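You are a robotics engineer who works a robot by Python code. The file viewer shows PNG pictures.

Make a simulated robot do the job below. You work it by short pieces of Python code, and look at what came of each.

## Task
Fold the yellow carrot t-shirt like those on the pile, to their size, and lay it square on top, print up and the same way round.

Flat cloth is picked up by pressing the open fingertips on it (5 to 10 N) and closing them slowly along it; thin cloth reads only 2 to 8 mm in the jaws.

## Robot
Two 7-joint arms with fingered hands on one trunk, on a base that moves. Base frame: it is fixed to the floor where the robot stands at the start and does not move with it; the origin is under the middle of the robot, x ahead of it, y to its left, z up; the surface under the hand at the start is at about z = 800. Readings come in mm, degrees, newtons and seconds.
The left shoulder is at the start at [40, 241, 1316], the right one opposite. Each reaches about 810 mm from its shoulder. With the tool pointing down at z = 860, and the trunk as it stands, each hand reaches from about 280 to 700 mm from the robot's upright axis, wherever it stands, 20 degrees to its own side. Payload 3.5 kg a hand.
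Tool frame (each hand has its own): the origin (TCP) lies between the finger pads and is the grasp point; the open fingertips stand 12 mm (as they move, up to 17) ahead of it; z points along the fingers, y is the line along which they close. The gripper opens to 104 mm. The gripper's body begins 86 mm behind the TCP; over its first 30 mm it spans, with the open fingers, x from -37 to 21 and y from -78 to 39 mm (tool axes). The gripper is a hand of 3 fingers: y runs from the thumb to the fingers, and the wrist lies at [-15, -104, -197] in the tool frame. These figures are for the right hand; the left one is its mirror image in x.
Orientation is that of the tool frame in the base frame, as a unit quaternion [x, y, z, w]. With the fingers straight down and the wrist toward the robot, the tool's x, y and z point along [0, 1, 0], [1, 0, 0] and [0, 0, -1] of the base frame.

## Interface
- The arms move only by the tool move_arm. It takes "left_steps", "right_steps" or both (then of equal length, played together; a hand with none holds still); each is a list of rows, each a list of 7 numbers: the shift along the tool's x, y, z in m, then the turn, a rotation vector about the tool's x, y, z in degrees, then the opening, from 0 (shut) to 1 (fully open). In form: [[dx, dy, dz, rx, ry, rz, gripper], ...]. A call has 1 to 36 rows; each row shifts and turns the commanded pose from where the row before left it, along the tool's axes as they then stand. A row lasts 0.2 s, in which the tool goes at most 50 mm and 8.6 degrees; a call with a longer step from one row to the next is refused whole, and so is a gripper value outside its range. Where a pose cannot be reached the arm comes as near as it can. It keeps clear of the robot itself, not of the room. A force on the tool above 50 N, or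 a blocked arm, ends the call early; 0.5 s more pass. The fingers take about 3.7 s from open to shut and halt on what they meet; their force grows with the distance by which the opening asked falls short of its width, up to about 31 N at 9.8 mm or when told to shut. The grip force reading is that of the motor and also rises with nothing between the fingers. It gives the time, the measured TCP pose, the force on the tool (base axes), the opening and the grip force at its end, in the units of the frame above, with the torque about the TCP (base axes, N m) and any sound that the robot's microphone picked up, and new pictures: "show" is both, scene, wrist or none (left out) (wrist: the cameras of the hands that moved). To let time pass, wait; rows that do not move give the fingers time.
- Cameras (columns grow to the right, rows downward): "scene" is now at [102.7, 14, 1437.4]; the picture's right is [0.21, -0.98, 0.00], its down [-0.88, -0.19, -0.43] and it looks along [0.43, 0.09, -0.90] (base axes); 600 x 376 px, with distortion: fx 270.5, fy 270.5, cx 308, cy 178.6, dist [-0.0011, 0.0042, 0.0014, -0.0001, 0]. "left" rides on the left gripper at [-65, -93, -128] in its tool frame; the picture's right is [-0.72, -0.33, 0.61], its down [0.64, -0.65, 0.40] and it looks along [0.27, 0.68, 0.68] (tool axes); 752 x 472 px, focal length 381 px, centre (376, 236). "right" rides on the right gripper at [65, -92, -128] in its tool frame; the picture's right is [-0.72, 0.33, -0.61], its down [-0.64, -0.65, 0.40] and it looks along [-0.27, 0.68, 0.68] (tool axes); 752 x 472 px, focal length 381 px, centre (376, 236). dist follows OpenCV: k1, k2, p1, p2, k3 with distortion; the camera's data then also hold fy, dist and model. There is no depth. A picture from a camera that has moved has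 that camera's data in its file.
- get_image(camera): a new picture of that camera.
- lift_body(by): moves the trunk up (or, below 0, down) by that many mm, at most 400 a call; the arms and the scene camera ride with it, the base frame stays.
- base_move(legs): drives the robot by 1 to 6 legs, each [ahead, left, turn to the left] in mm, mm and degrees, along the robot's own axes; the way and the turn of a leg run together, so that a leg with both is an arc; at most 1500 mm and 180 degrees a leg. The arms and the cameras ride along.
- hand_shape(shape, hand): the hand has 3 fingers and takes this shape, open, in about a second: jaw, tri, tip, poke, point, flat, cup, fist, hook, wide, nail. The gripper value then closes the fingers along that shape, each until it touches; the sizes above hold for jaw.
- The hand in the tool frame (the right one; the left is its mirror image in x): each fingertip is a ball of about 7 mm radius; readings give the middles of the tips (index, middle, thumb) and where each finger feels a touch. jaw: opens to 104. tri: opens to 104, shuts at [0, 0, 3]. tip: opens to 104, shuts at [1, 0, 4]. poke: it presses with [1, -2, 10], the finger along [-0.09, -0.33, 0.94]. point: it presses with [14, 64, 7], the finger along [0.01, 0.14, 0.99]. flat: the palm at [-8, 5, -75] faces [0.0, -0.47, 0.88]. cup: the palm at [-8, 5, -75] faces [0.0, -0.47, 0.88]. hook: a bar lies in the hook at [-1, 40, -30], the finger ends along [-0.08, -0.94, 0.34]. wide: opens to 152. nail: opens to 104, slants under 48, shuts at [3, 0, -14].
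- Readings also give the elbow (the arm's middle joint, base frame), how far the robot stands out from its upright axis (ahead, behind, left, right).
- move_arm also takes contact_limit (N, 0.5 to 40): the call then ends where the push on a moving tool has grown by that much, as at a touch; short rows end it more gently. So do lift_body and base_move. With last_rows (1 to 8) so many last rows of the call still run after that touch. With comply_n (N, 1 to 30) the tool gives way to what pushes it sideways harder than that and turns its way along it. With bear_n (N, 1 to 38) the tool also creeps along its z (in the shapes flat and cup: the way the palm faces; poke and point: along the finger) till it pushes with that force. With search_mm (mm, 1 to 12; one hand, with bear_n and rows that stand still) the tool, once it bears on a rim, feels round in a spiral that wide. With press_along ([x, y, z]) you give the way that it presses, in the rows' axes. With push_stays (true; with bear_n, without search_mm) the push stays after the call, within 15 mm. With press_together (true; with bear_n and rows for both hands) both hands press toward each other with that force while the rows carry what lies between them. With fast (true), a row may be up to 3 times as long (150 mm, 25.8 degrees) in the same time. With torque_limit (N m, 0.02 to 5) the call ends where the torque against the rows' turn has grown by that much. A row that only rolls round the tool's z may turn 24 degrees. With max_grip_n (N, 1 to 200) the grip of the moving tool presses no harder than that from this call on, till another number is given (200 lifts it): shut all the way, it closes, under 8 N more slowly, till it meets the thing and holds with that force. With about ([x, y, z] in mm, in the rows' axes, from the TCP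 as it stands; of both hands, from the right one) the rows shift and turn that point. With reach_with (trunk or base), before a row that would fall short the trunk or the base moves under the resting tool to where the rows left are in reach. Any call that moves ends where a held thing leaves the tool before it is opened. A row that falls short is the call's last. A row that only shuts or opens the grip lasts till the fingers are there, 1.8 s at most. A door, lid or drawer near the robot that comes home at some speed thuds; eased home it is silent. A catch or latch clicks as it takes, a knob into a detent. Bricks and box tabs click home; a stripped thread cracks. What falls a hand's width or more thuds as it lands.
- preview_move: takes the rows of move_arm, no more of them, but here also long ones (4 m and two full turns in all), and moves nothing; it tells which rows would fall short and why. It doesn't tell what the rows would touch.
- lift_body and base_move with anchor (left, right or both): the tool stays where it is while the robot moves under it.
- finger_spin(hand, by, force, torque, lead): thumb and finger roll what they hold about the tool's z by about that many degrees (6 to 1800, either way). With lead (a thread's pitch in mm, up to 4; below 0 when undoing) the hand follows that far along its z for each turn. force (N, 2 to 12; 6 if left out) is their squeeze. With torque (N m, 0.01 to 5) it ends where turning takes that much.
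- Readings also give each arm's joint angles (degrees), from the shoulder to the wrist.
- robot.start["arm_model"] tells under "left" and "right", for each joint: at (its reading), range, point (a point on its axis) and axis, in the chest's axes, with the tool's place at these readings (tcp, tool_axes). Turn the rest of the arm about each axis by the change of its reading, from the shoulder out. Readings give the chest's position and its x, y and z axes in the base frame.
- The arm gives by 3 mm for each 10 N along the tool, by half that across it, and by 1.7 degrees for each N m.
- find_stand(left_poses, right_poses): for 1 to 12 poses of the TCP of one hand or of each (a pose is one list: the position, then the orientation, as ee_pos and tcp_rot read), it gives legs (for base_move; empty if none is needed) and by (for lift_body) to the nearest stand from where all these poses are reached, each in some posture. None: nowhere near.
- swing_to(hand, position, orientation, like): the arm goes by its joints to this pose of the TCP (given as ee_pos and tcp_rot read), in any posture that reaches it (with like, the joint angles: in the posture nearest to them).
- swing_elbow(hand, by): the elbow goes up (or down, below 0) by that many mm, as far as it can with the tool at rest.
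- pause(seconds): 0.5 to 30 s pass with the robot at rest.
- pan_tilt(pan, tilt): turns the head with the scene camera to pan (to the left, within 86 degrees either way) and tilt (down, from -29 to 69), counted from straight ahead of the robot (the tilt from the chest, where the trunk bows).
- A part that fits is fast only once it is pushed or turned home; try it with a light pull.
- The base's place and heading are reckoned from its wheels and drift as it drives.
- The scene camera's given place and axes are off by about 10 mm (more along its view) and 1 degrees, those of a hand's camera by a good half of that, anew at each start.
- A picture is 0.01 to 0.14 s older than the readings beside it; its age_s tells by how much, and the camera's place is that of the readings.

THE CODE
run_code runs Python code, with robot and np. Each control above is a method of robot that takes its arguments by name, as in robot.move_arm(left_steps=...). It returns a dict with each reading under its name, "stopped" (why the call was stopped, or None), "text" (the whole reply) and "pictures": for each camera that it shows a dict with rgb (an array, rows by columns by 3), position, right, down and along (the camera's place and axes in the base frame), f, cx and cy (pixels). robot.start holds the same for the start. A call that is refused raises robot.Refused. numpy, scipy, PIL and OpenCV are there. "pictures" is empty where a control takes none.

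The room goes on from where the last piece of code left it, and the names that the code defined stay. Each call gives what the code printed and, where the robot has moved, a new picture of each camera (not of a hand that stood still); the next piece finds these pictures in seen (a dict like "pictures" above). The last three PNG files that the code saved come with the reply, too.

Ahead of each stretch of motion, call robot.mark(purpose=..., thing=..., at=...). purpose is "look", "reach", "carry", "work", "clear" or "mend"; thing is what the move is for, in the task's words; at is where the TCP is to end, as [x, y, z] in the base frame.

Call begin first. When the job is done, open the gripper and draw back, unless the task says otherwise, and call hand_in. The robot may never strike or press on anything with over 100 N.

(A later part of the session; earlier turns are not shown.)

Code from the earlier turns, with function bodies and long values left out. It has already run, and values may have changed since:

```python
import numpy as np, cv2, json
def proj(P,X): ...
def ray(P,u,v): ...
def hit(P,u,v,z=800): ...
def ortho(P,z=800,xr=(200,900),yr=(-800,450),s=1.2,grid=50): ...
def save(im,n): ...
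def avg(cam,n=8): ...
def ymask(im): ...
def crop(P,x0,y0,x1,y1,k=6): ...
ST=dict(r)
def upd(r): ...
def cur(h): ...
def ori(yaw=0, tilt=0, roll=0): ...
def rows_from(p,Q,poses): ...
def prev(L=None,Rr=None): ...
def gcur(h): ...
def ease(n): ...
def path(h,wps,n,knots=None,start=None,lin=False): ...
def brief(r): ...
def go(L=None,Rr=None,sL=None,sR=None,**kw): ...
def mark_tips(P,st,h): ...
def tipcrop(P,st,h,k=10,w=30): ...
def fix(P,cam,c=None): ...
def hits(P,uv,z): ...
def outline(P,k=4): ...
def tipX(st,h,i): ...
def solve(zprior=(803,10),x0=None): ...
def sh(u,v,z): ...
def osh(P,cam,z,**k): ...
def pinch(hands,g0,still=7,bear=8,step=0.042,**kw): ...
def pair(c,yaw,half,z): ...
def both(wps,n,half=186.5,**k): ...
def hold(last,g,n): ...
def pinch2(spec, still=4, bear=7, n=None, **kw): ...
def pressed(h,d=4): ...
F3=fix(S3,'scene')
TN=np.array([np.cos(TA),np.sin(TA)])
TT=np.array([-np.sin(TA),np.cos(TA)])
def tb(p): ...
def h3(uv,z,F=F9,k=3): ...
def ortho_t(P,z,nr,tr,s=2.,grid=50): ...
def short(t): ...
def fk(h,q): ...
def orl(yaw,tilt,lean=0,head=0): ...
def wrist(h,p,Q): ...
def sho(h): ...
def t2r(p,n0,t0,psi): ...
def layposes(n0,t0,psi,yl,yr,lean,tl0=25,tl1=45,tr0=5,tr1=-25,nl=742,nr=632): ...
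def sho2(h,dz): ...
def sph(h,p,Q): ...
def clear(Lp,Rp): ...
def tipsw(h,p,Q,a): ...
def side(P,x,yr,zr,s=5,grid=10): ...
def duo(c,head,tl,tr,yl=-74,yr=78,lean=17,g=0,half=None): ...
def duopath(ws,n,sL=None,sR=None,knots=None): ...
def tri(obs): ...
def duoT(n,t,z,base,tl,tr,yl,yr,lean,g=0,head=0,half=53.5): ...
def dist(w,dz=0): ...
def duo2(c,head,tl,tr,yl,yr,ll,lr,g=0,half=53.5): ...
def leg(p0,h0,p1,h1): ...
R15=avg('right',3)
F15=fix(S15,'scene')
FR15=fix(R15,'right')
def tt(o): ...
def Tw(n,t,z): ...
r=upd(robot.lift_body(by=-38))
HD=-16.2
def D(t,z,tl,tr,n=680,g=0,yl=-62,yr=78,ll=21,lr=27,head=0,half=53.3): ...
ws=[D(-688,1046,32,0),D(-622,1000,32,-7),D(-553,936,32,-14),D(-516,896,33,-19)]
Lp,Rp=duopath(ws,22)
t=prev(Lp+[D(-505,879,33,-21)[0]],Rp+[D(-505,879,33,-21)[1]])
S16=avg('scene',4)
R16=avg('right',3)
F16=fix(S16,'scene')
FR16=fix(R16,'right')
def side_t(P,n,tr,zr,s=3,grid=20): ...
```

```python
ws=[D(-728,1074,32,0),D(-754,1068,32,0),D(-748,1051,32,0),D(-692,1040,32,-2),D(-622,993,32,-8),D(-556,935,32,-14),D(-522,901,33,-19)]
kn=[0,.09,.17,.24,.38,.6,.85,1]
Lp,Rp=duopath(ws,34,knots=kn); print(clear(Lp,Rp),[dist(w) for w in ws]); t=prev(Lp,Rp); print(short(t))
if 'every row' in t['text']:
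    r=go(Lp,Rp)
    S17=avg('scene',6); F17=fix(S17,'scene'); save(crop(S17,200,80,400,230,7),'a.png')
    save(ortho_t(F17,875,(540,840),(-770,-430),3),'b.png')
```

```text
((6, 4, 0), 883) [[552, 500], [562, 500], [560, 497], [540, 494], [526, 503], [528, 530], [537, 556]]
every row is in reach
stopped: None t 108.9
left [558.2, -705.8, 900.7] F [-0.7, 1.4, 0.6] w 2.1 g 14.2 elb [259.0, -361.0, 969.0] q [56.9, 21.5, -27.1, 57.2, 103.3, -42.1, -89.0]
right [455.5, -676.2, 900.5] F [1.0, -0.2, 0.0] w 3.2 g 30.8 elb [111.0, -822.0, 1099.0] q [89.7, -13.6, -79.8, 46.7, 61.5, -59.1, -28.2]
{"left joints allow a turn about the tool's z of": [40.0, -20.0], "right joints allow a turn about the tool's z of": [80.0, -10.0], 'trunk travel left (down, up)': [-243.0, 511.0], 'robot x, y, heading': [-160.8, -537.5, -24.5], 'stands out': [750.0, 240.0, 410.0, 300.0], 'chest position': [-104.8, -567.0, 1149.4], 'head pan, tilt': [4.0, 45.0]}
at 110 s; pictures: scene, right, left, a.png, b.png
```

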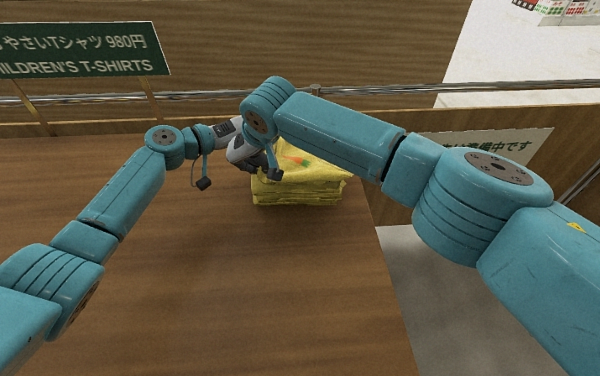

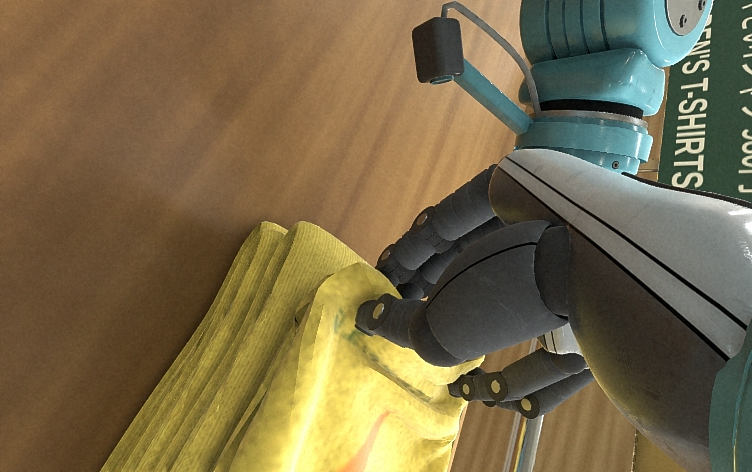

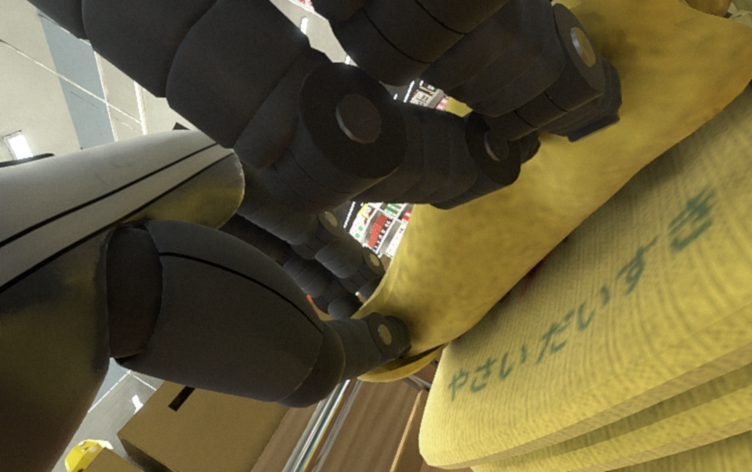

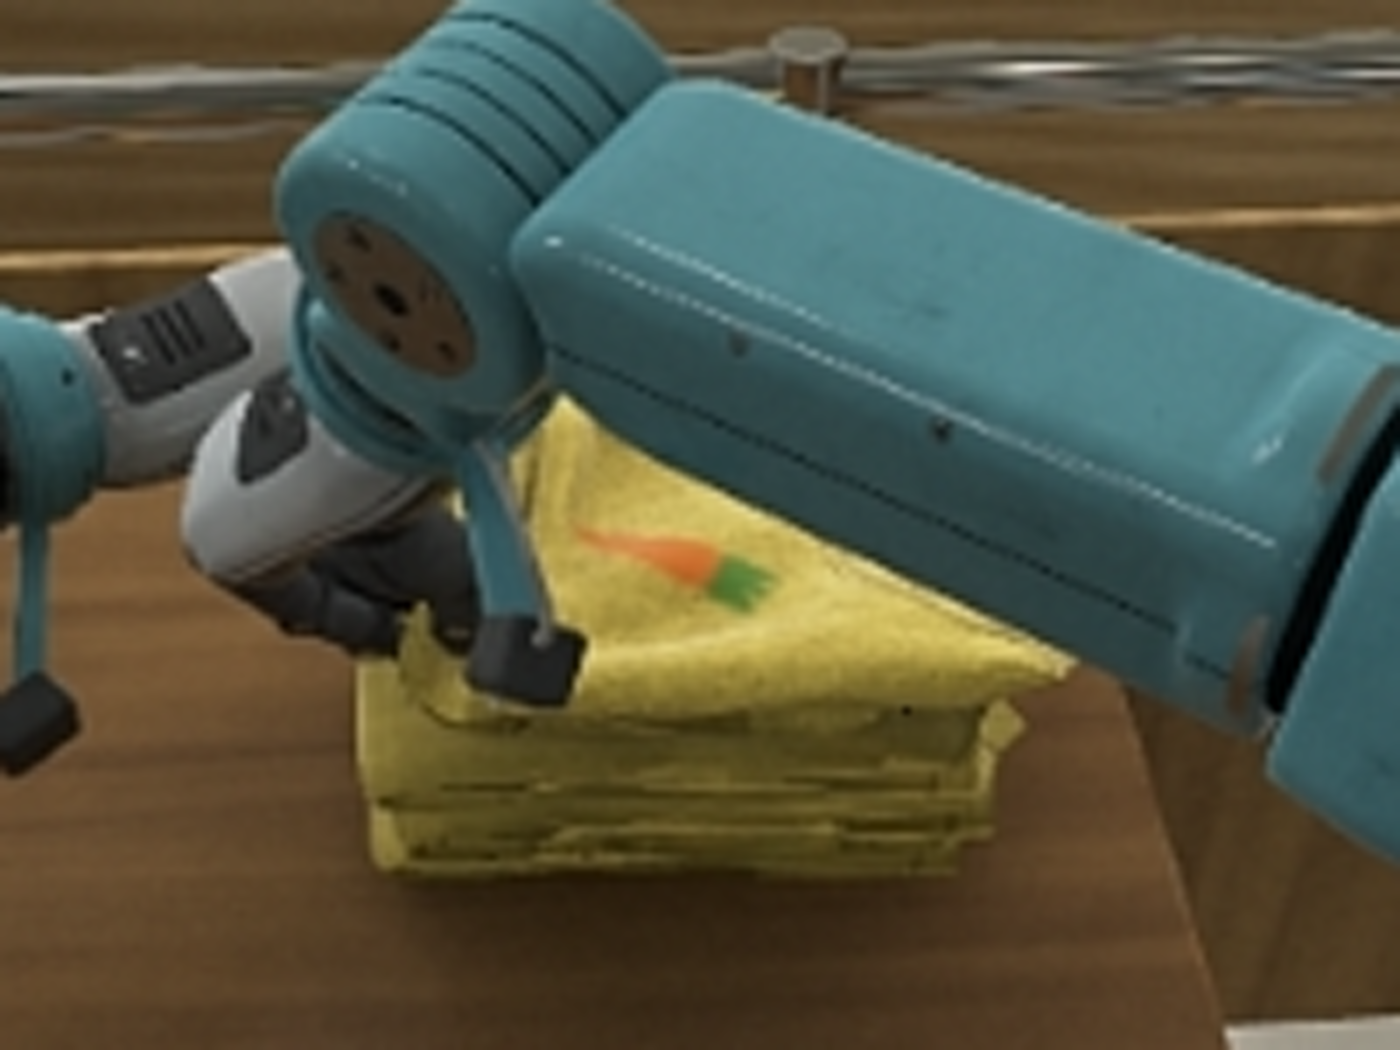

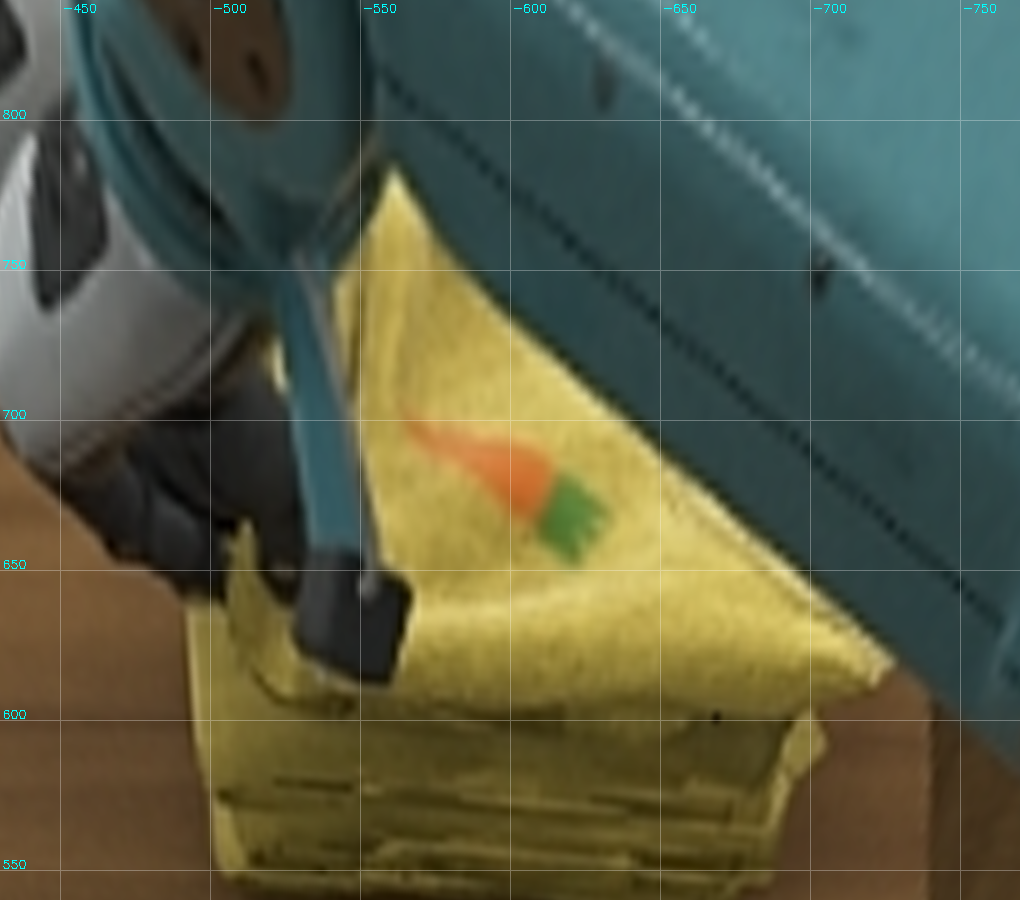

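```python
ws=[D(-508,892,34,-17,n=678,lr=28),D(-501,883,35,-16,n=677,lr=29)]
Lp,Rp=duopath(ws,6); print(clear(Lp,Rp),[dist(w) for w in ws]); t=prev(Lp,Rp); print(t['text'])
if 'every row' in t['text']:
    r=go(Lp,Rp)
    S18=avg('scene',6); F18=fix(S18,'scene'); save(crop(S18,200,80,400,230,7),'a.png')
    save(ortho_t(F18,878,(540,840),(-770,-430),3),'b.png')
```

```text
((6, 4, 0), 860) [[540, 554], [544, 553]]
every row is in reach
left fingertips at the last pose, as now bent (base frame): [[557.0, -697.0, 884.0], [572.0, -692.0, 889.0], [561.0, -682.0, 875.0]]
right fingertips at the last pose, as now bent (base frame): [[461.0, -647.0, 875.0], [473.0, -653.0, 883.0], [454.0, -661.0, 881.0]]
stopped: None t 112.2
left [561.5, -685.1, 883.5] F [-0.4, 0.9, 1.5] w 2.1 g 14.2 elb [255.0, -357.0, 962.0] q [55.1, 21.4, -23.0, 53.4, 107.7, -46.4, -97.8]
right [459.6, -655.7, 883.8] F [-0.7, -1.7, 2.9] w 3.2 g 30.5 elb [111.0, -819.0, 1092.0] q [88.9, -14.0, -85.1, 48.2, 60.9, -52.4, -24.3]
{"left joints allow a turn about the tool's z of": [30.0, -30.0], "right joints allow a turn about the tool's z of": [70.0, -10.0], 'trunk travel left (down, up)': [-243.0, 511.0], 'robot x, y, heading': [-160.8, -537.5, -24.5], 'stands out': [740.0, 240.0, 410.0, 300.0], 'chest position': [-104.9, -567.2, 1149.0], 'head pan, tilt': [4.0, 45.0]}
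at 113 s; pictures: scene, right, left, a.png, b.png
```

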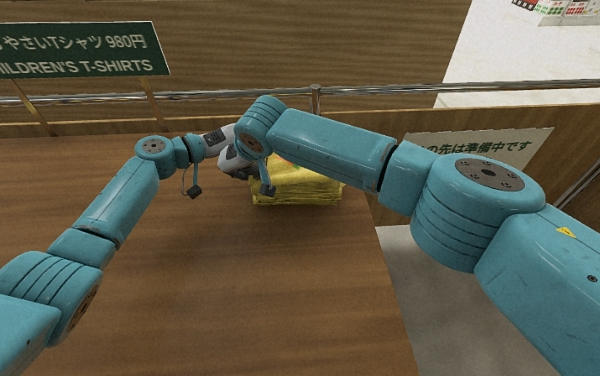

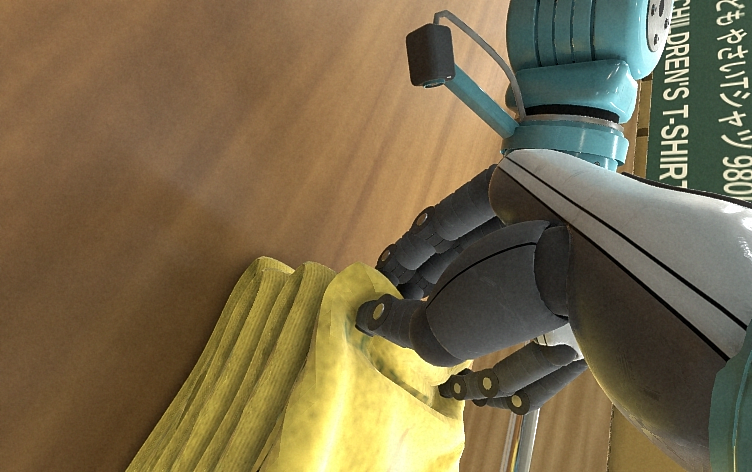

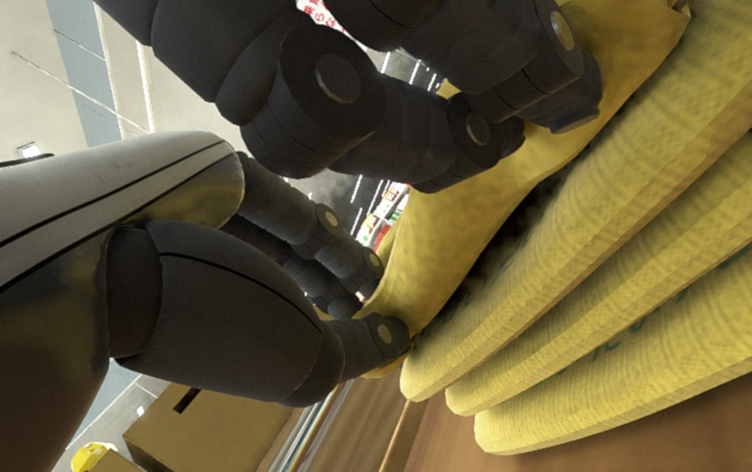

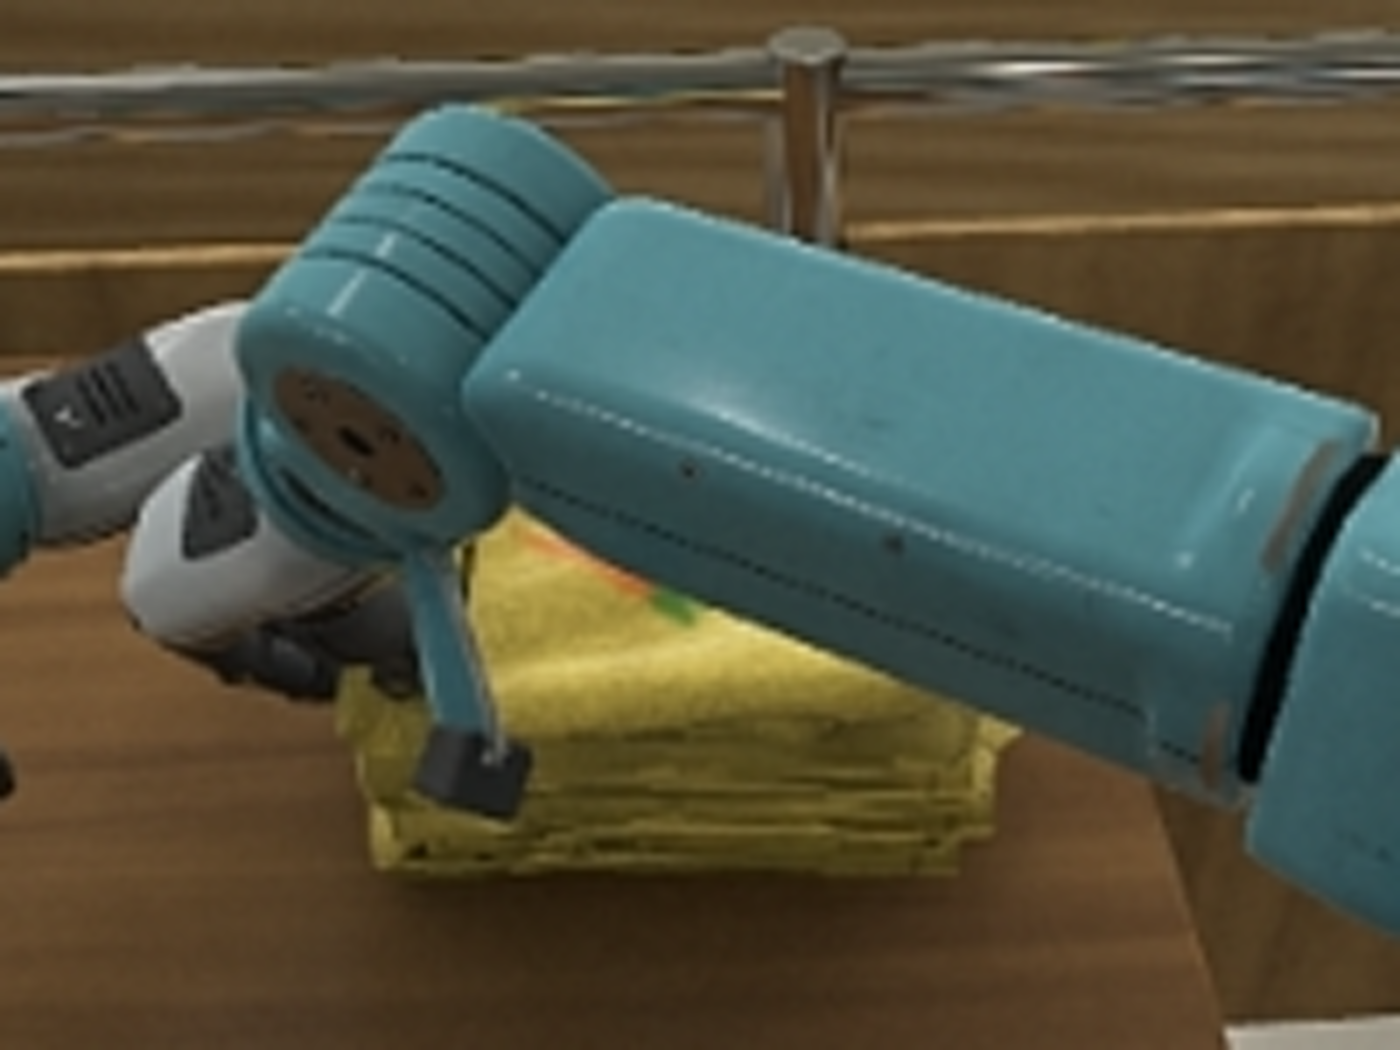

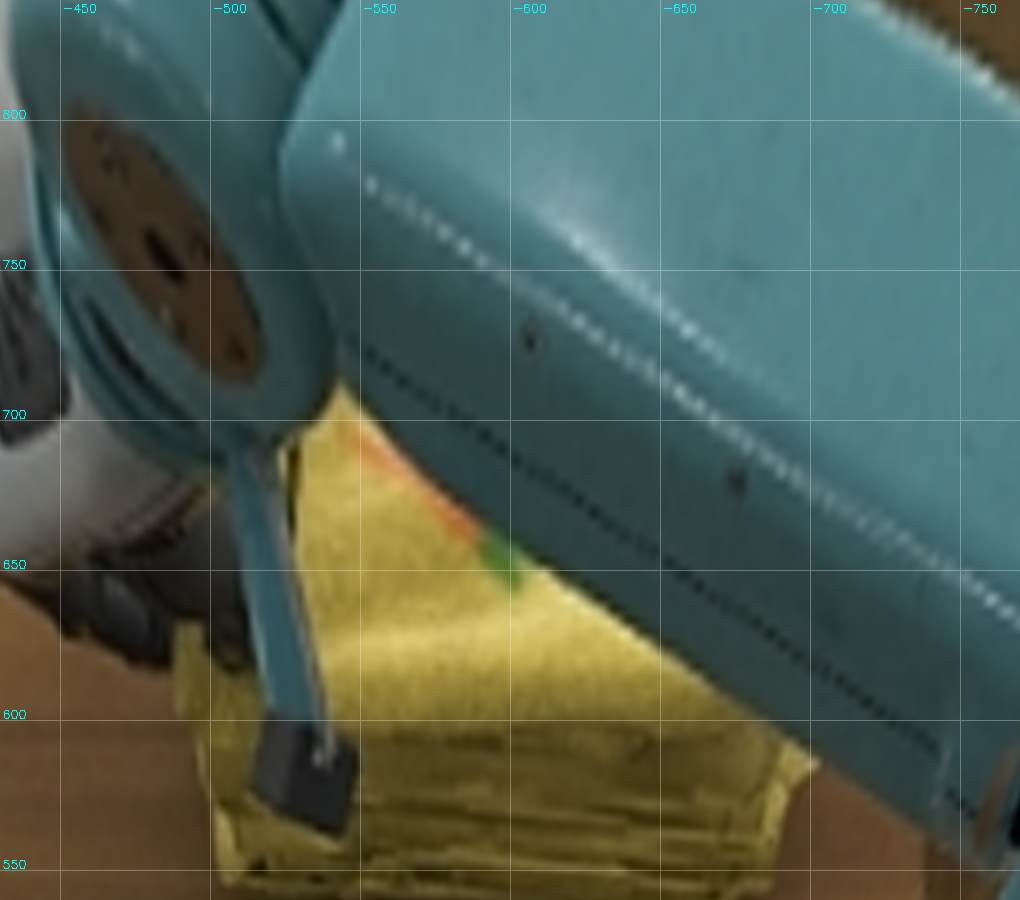

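```python
ws=[D(-501,886,35,-16,n=677,lr=29,g=.1),D(-500,888,33,-13,n=677,lr=29,g=.24),D(-486,892,22,0,n=677,lr=28,g=.28),D(-462,893,15,6,n=677,lr=27,g=.28),D(-448,915,14,8,n=675,lr=27,g=.3)]
kn=[0,.15,.35,.6,.82,1]
Lp,Rp=duopath(ws,18,knots=kn); print(clear(Lp,Rp),[dist(w) for w in ws])
# then apart and up, to either side of the pile
Lq=path('left',[(Tw(700,-400,965),orl(-55,12,15,HD),.5)],9,start=Lp[-1][:2]); 
Rq=path('right',[(Tw(590,-470,965),orl(66,8,20,HD),.4),(Tw(520,-640,1000),orl(40,5,10,HD),.5)],13,start=Rp[-1][:2])
t=prev(Lp,Rp); print(short(t))
if 'every row' in t['text']:
    robot.mark(purpose="clear",thing="folded t-shirt",at=[*map(float,ws[-1][1][0])])
    r=go(Lp,Rp)
    S19=avg('scene',6); F19=fix(S19,'scene'); save(crop(S19,200,80,400,230,7),'a.png')
```

```text
((6, 4, 0), 861) [[543, 553], [539, 548], [525, 538], [520, 546], [514, 546]]
every row is in reach
stopped: None t 121.3
left [575.0, -632.9, 913.5] F [0.0, 0.9, 0.1] w 29.6 g 0.0 elb [280.0, -307.0, 1009.0] q [64.0, 34.3, -38.6, 67.7, 84.6, -46.8, -58.2]
right [471.6, -602.8, 913.3] F [-0.5, 0.9, -0.5] w 30.6 g 0.0 elb [107.0, -846.0, 1088.0] q [88.7, -8.7, -86.0, 52.6, 84.2, -32.3, -40.5]
{"left joints allow a turn about the tool's z of": [40.0, -50.0], "right joints allow a turn about the tool's z of": [0.0, -20.0], 'trunk travel left (down, up)': [-243.0, 511.0], 'robot x, y, heading': [-160.8, -537.5, -24.5], 'stands out': [740.0, 240.0, 470.0, 300.0], 'chest position': [-104.0, -567.1, 1148.0], 'head pan, tilt': [4.0, 45.0]}
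at 121 s; pictures: scene, right, left, a.png
```

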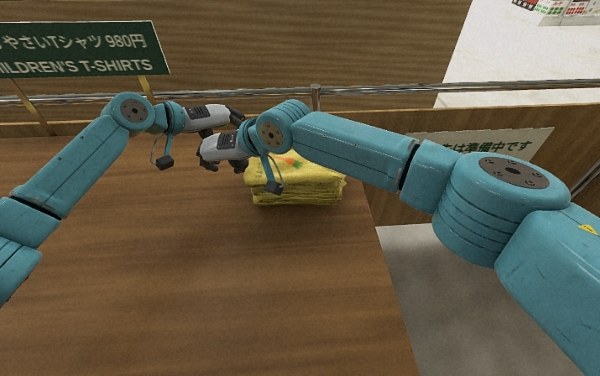

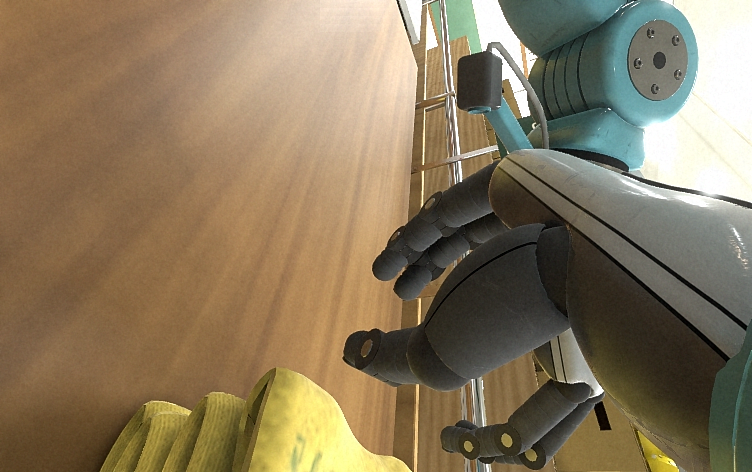

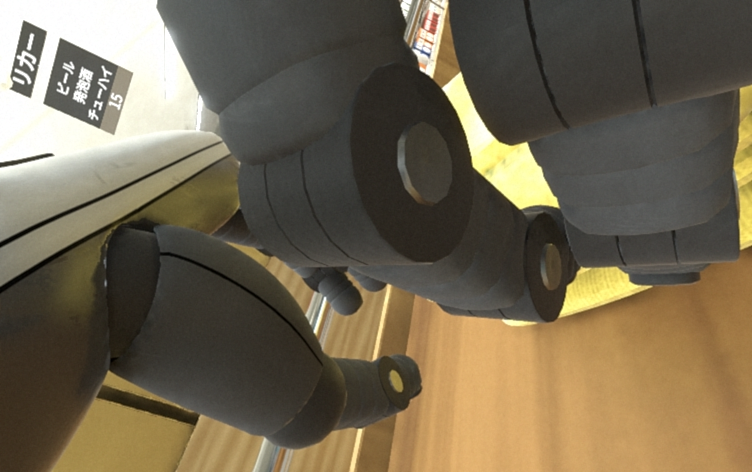

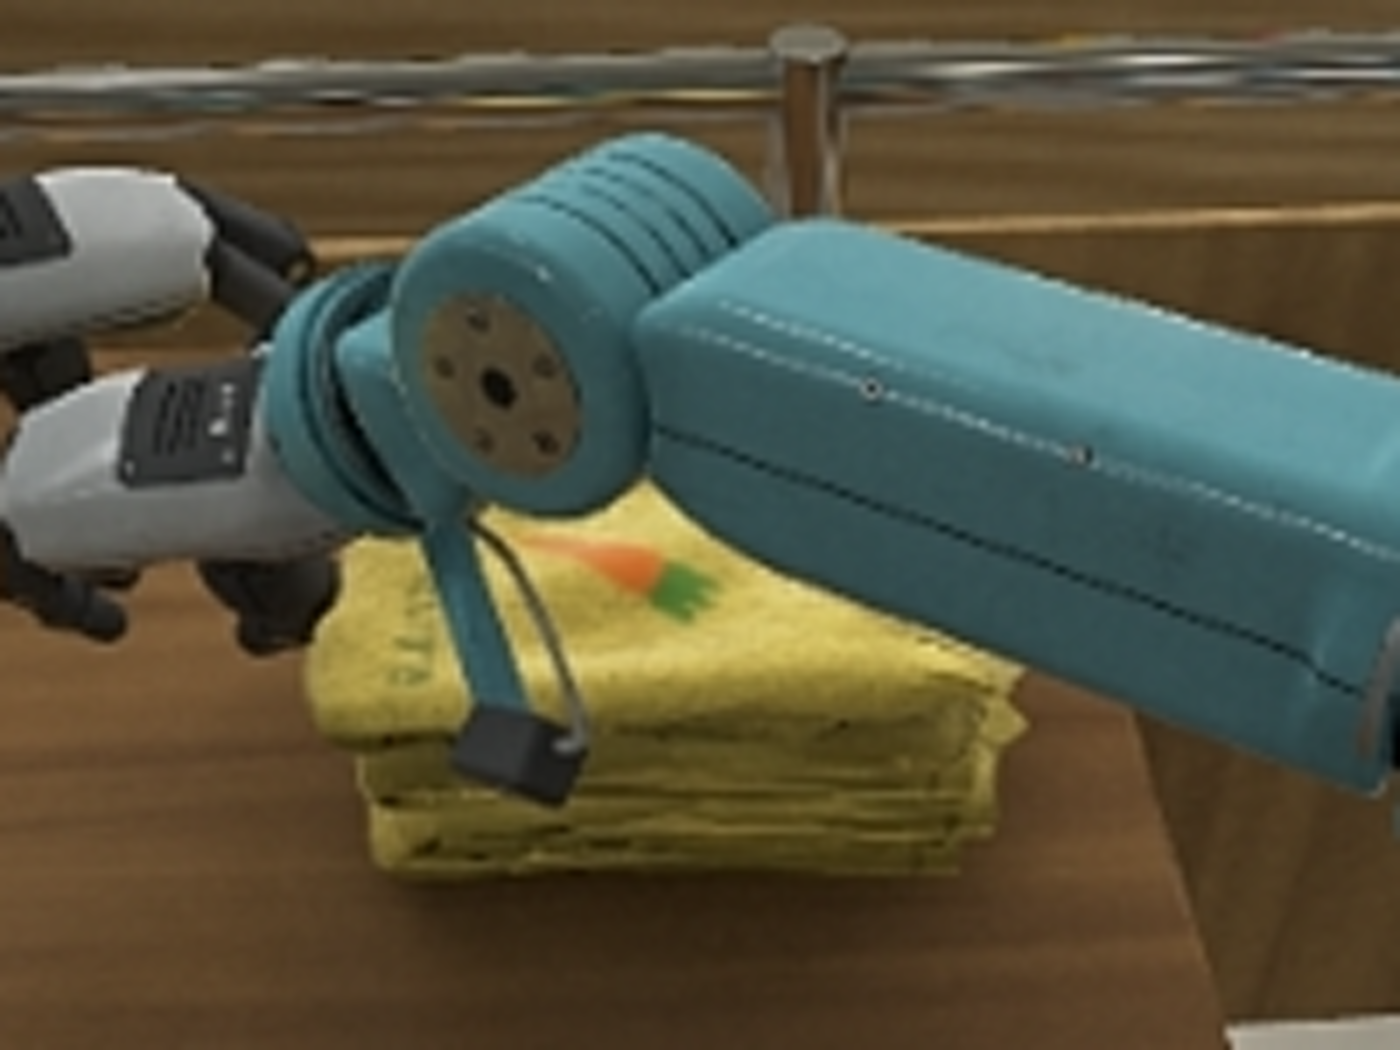

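```python
Lp=path('left',[(Tw(690,-405,950),orl(-55,10,15,HD),.45),(Tw(570,-400,985),orl(-35,5,5,HD),.7)],17,knots=[0,.4,1])
Rp=path('right',[(Tw(580,-490,960),orl(68,5,20,HD),.4),(Tw(520,-730,985),orl(28,5,5,HD),.7)],17,knots=[0,.35,1])
print(clear(Lp,Rp)); t=prev(Lp,Rp); print(short(t))
if 'every row' in t['text']:
    robot.mark(purpose="clear",thing="folded t-shirt",at=[*map(float,Tw(520,-730,985))])
    r=go(Lp,Rp)
    S20=avg('scene',12); F20=fix(S20,'scene'); R20=avg('right',4); L20=avg('left',4); FR20=fix(R20,'right'); FL20=fix(L20,'left')
    save(np.hstack([crop(S16,230,120,370,220,6),crop(S20,230,120,370,220,6)]),'a.png')
    save(np.hstack([ortho_t(F,882,(540,840),(-750,-440),2) for F in (FL20,F20,FR20)]),'b.png')
```

```text
((8, 7, 0), 921)
every row is in reach
stopped: None t 125.2
left [435.5, -544.2, 985.6] F [0.8, 0.3, -0.1] w 73.0 g 0.0 elb [256.0, -198.0, 1055.0] q [62.9, 57.4, -39.4, 117.2, 60.9, -71.8, 20.8]
right [295.0, -846.5, 983.7] F [-0.4, -0.7, 0.3] w 73.0 g 0.0 elb [-48.0, -1063.0, 1129.0] q [95.1, 43.6, -80.8, 114.9, 58.7, -60.1, 40.6]
{"left joints allow a turn about the tool's z of": [190.0, -140.0], "right joints allow a turn about the tool's z of": [140.0, -190.0], 'trunk travel left (down, up)': [-243.0, 511.0], 'robot x, y, heading': [-160.8, -537.4, -24.5], 'stands out': [610.0, 240.0, 560.0, 490.0], 'chest position': [-104.5, -566.9, 1149.2], 'head pan, tilt': [4.0, 45.0]}
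at 125 s; pictures: scene, right, left, a.png, b.png
```

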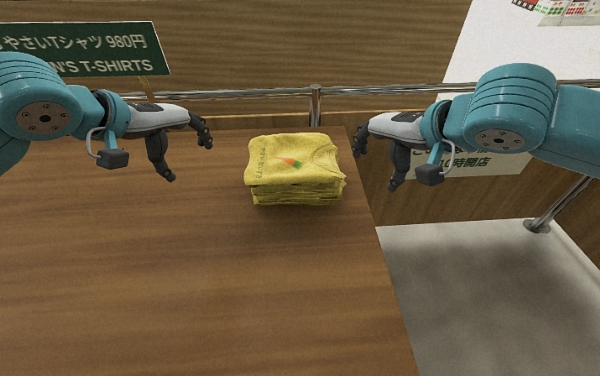

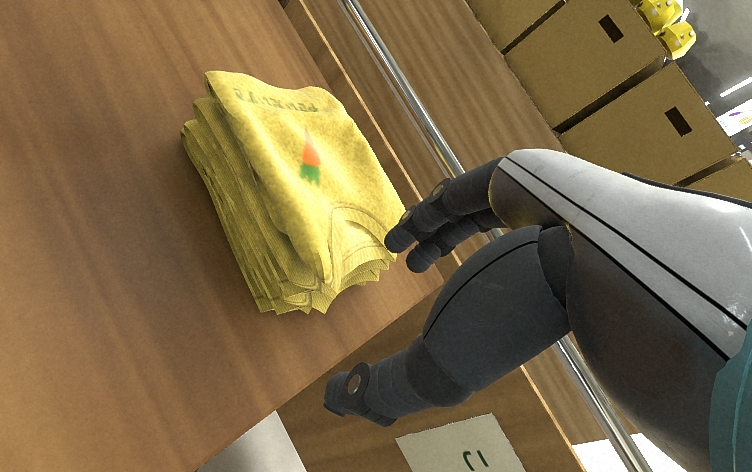

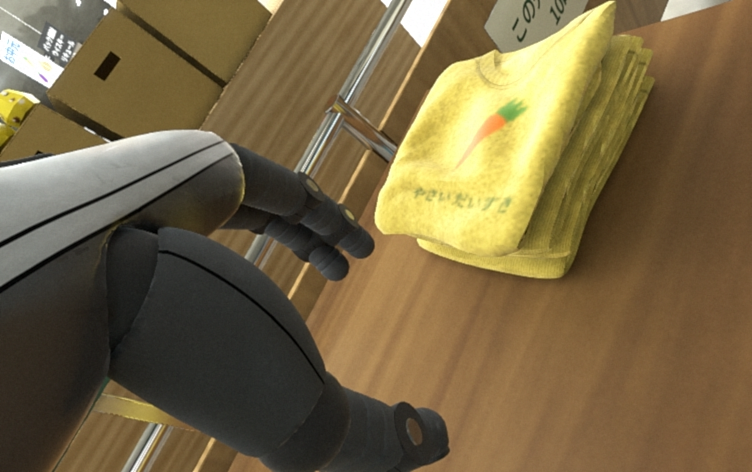

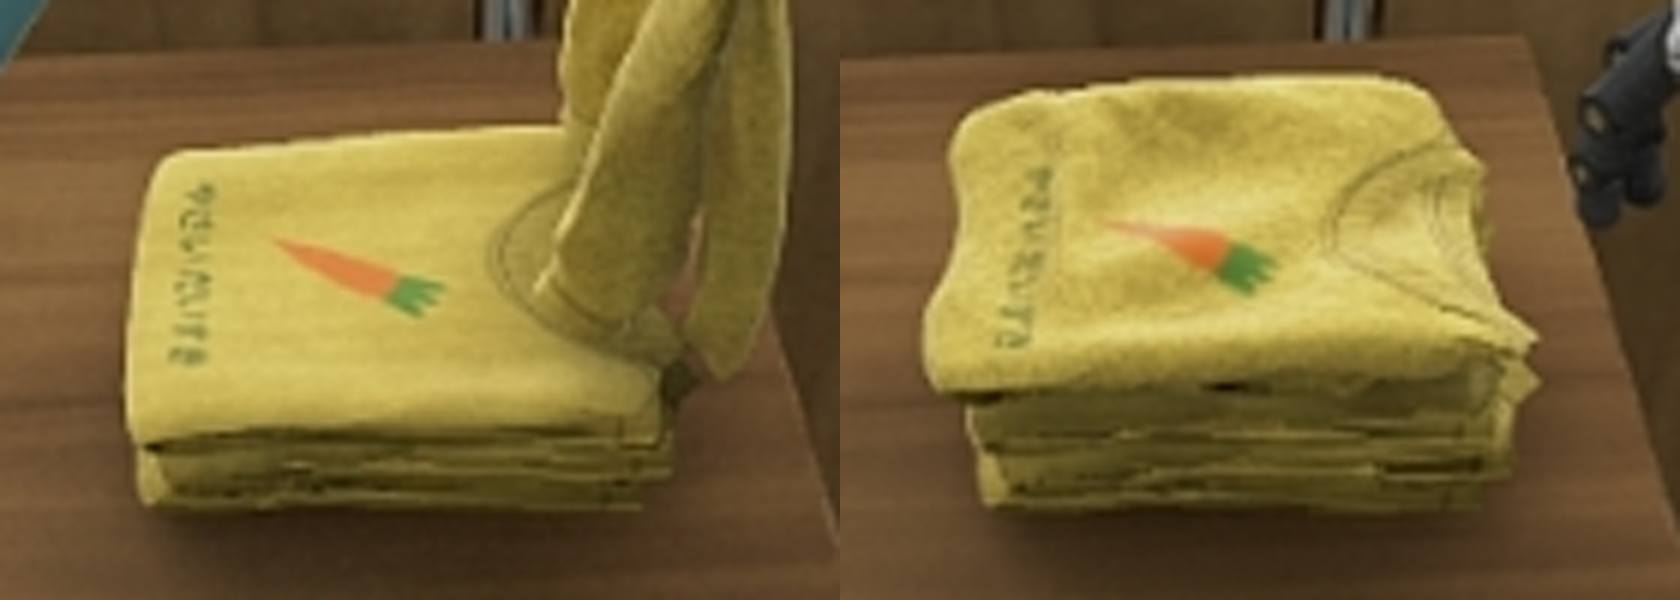

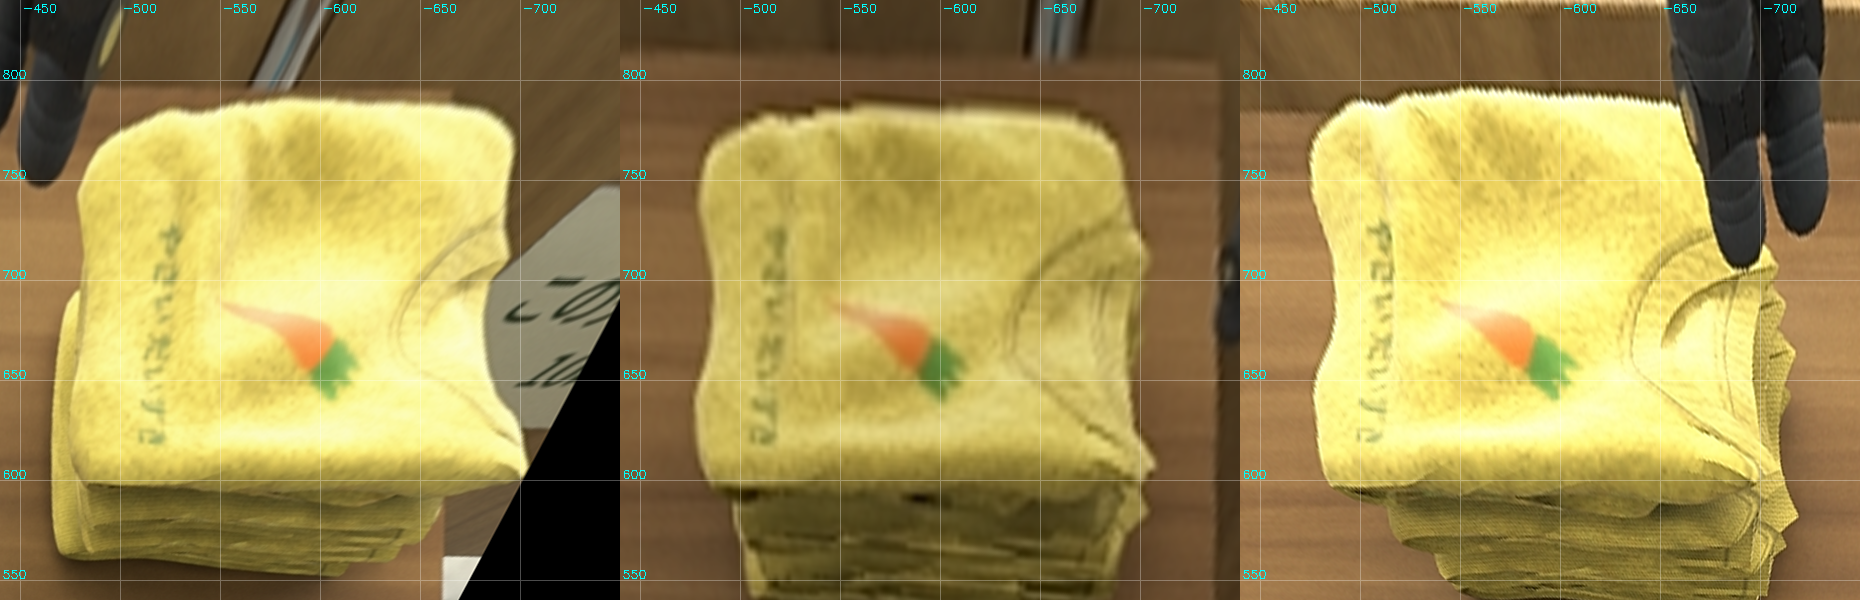

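```python
print('carrot tip',tt([(F20,(273.2,156.5)),(FL20,(455,171)),(FR20,(307,125))]))
print('leaves',tt([(F20,(297.5,164)),(FL20,(513,109)),(FR20,(310,173))]))
print('ya',tt([(F20,(262.3,149.7)),(FL20,(421,193)),(FR20,(313,108))]))
print('ki',tt([(F20,(258,175.5)),(FL20,(505,206)),(FR20,(240,96))]))
print('near neck',tt([(F20,(345.7,176.3)),(FL20,(614,3)),(FR20,(332,298))]))
def hp(F,z):
    o=ortho_t(F,z,(570,810),(-730,-460),1.5,grid=0).astype(np.float32); g=o[...,2]+o[...,1]*.5
    return cv2.GaussianBlur(g,(0,0),1.5)-cv2.GaussianBlur(g,(0,0),6)
zs=np.arange(862,915,1.5); sc=[]
for z in zs:
    a,b=hp(FL20,z),hp(FR20,z); G=lambda x:cv2.GaussianBlur(x,(0,0),14)
    sc.append(G(a*b)/np.sqrt(G(a*a)*G(b*b)+1e-6))
sc=np.array(sc); zb=zs[sc.argmax(0)]; cb=sc.max(0)
for n in range(765,600,-22):
    print(n,' '.join(f"{zb[int((810-n)*1.5),int((-460-t)*1.5)]:.0f}({cb[int((810-n)*1.5),int((-460-t)*1.5)]:.1f})" for t in range(-495,-700,-27)))
save(np.hstack([crop(R20,160,50,430,330,3),crop(L20,360,0,680,280,3)]),'a.png')
save(side_t(F20,594,(-740,-460),(790,920),s=5,grid=10),'b.png')
```

```text
carrot tip ((np.float64(680.3), np.float64(-543.8), np.float64(889.3)), [np.float64(1.1), np.float64(1.5), np.float64(1.8)])
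leaves ((np.float64(645.6), np.float64(-600.0), np.float64(890.4)), [np.float64(1.2), np.float64(0.6), np.float64(0.6)])
ya ((np.float64(706.8), np.float64(-519.2), np.float64(890.7)), [np.float64(1.0), np.float64(0.7), np.float64(1.2)])
ki ((np.float64(617.2), np.float64(-511.8), np.float64(887.4)), [np.float64(1.1), np.float64(0.8), np.float64(0.4)])
near neck ((np.float64(608.3), np.float64(-709.7), np.float64(874.7)), [np.float64(3.7), np.float64(1.4), np.float64(2.4)])
765 895(0.5) 898(0.9) 900(0.8) 898(0.8) 894(0.9) 894(0.9) 900(0.7) 896(0.3)
743 890(0.2) 898(0.8) 900(0.8) 900(0.9) 898(0.8) 898(0.8) 901(0.6) 901(0.3)
721 880(0.4) 894(0.3) 898(0.3) 890(0.4) 892(0.4) 894(0.4) 894(0.4) 894(0.5)
699 880(0.3) 889(0.4) 889(0.2) 886(0.6) 888(0.6) 886(0.5) 870(0.4) 892(0.3)
677 880(0.3) 888(0.5) 890(0.5) 894(0.6) 894(0.6) 884(0.4) 880(0.4) 872(0.6)
655 882(0.4) 888(0.5) 894(0.6) 895(0.7) 895(0.5) 888(0.2) 900(0.3) 876(0.5)
633 872(0.2) 888(0.5) 882(0.7) 888(0.6) 888(0.7) 890(0.4) 901(0.3) 862(0.2)
611 876(0.6) 889(0.6) 889(0.8) 888(0.8) 894(0.7) 896(0.6) 895(0.6) 871(0.3)
at 125 s; pictures: a.png, b.png
```

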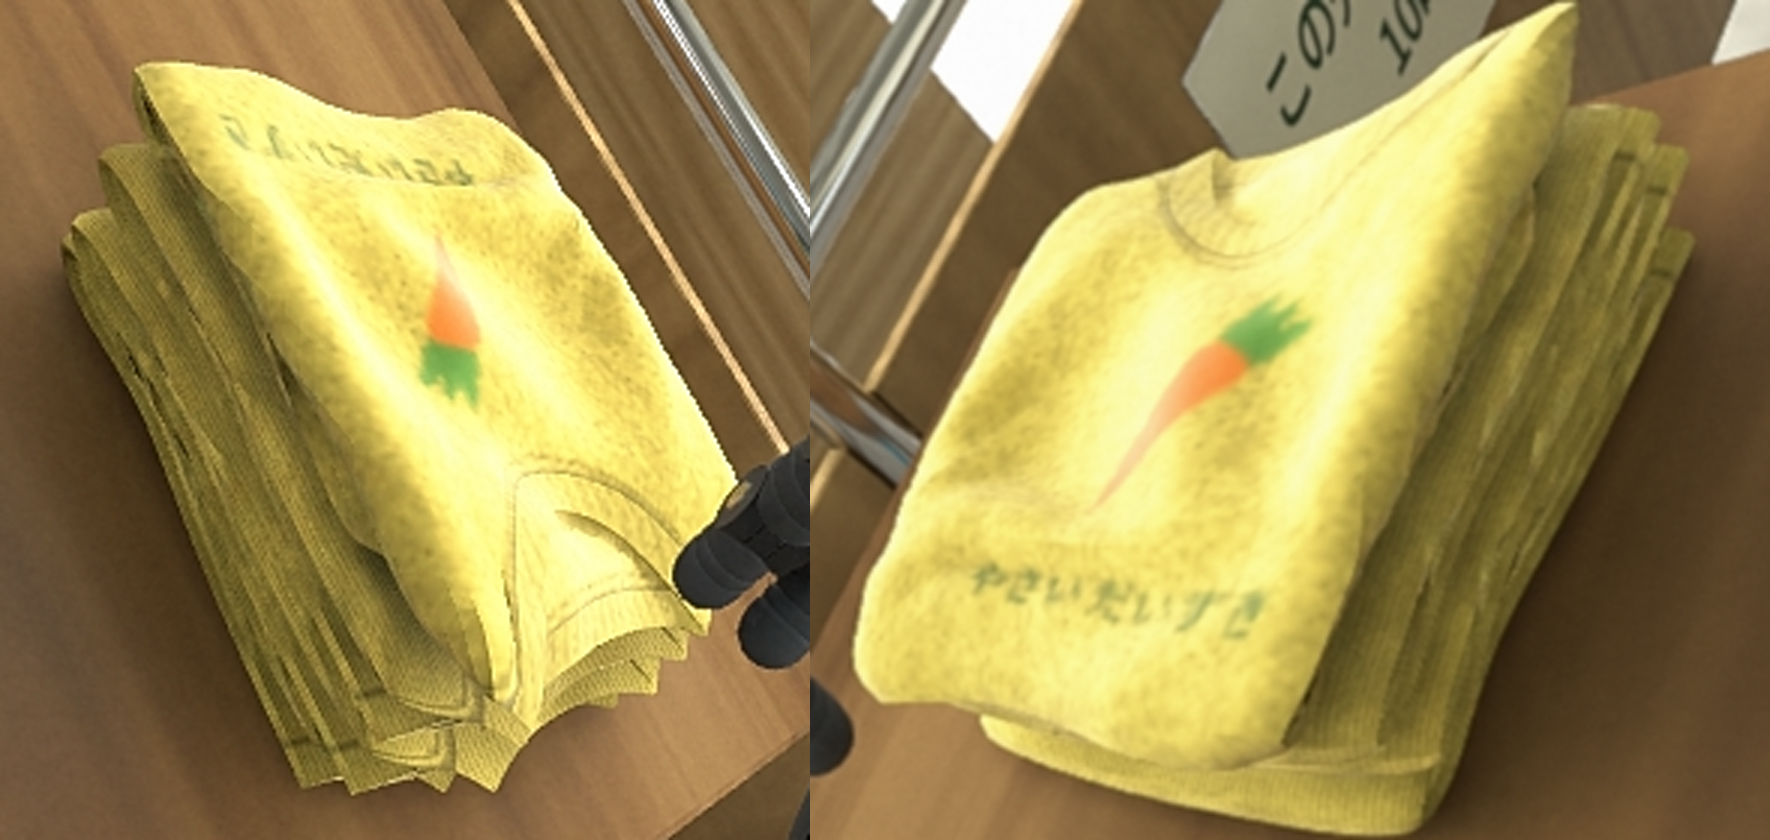

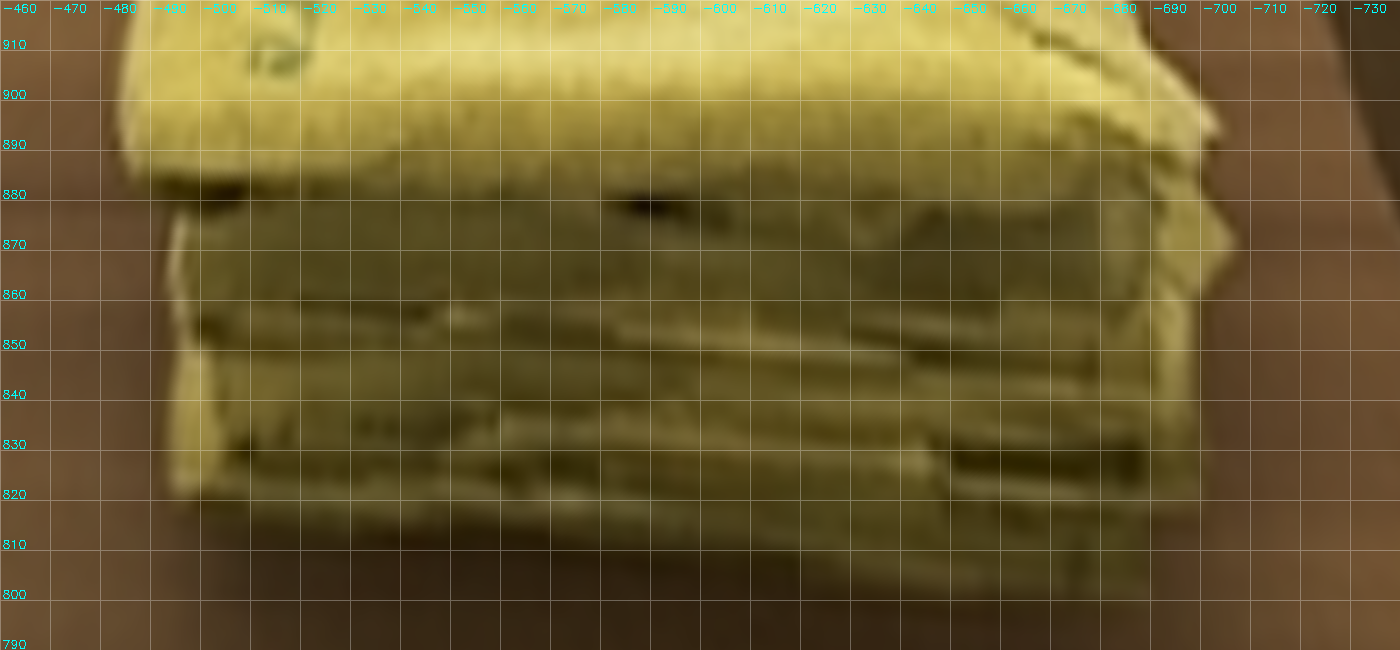

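```python
r=upd(robot.pause(seconds=2))
R21=avg('right',4); L21=avg('left',4)
for a,b,(x0,y0,x1,y1) in ((R20,R21,(200,70,380,300)),(L20,L21,(390,10,620,260))):
    A=cv2.cvtColor(a['rgb'][y0:y1,x0:x1],cv2.COLOR_RGB2GRAY); Bq=cv2.cvtColor(b['rgb'][y0:y1,x0:x1],cv2.COLOR_RGB2GRAY)
    fl=cv2.calcOpticalFlowFarneback(A,Bq,None,.5,3,21,3,5,1.2,0); print('px shift 99%',np.percentile(np.linalg.norm(fl,axis=2),99).round(2))
print(r['left_gripper_width'],r['right_gripper_width'],r['left_force'],r['right_force'])
```

```text
px shift 99% 0.76
px shift 99% 1.17
73.0 73.0 [0.8, 0.4, 0.0] [-0.5, -0.6, 0.2]
at 127 s; pictures: scene
```

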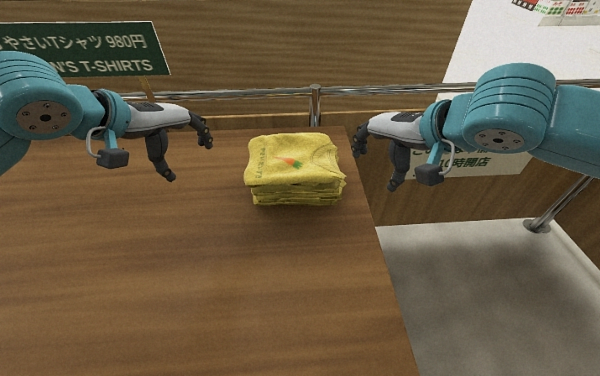

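Request:
hand_in()

```text
Handed in.
```

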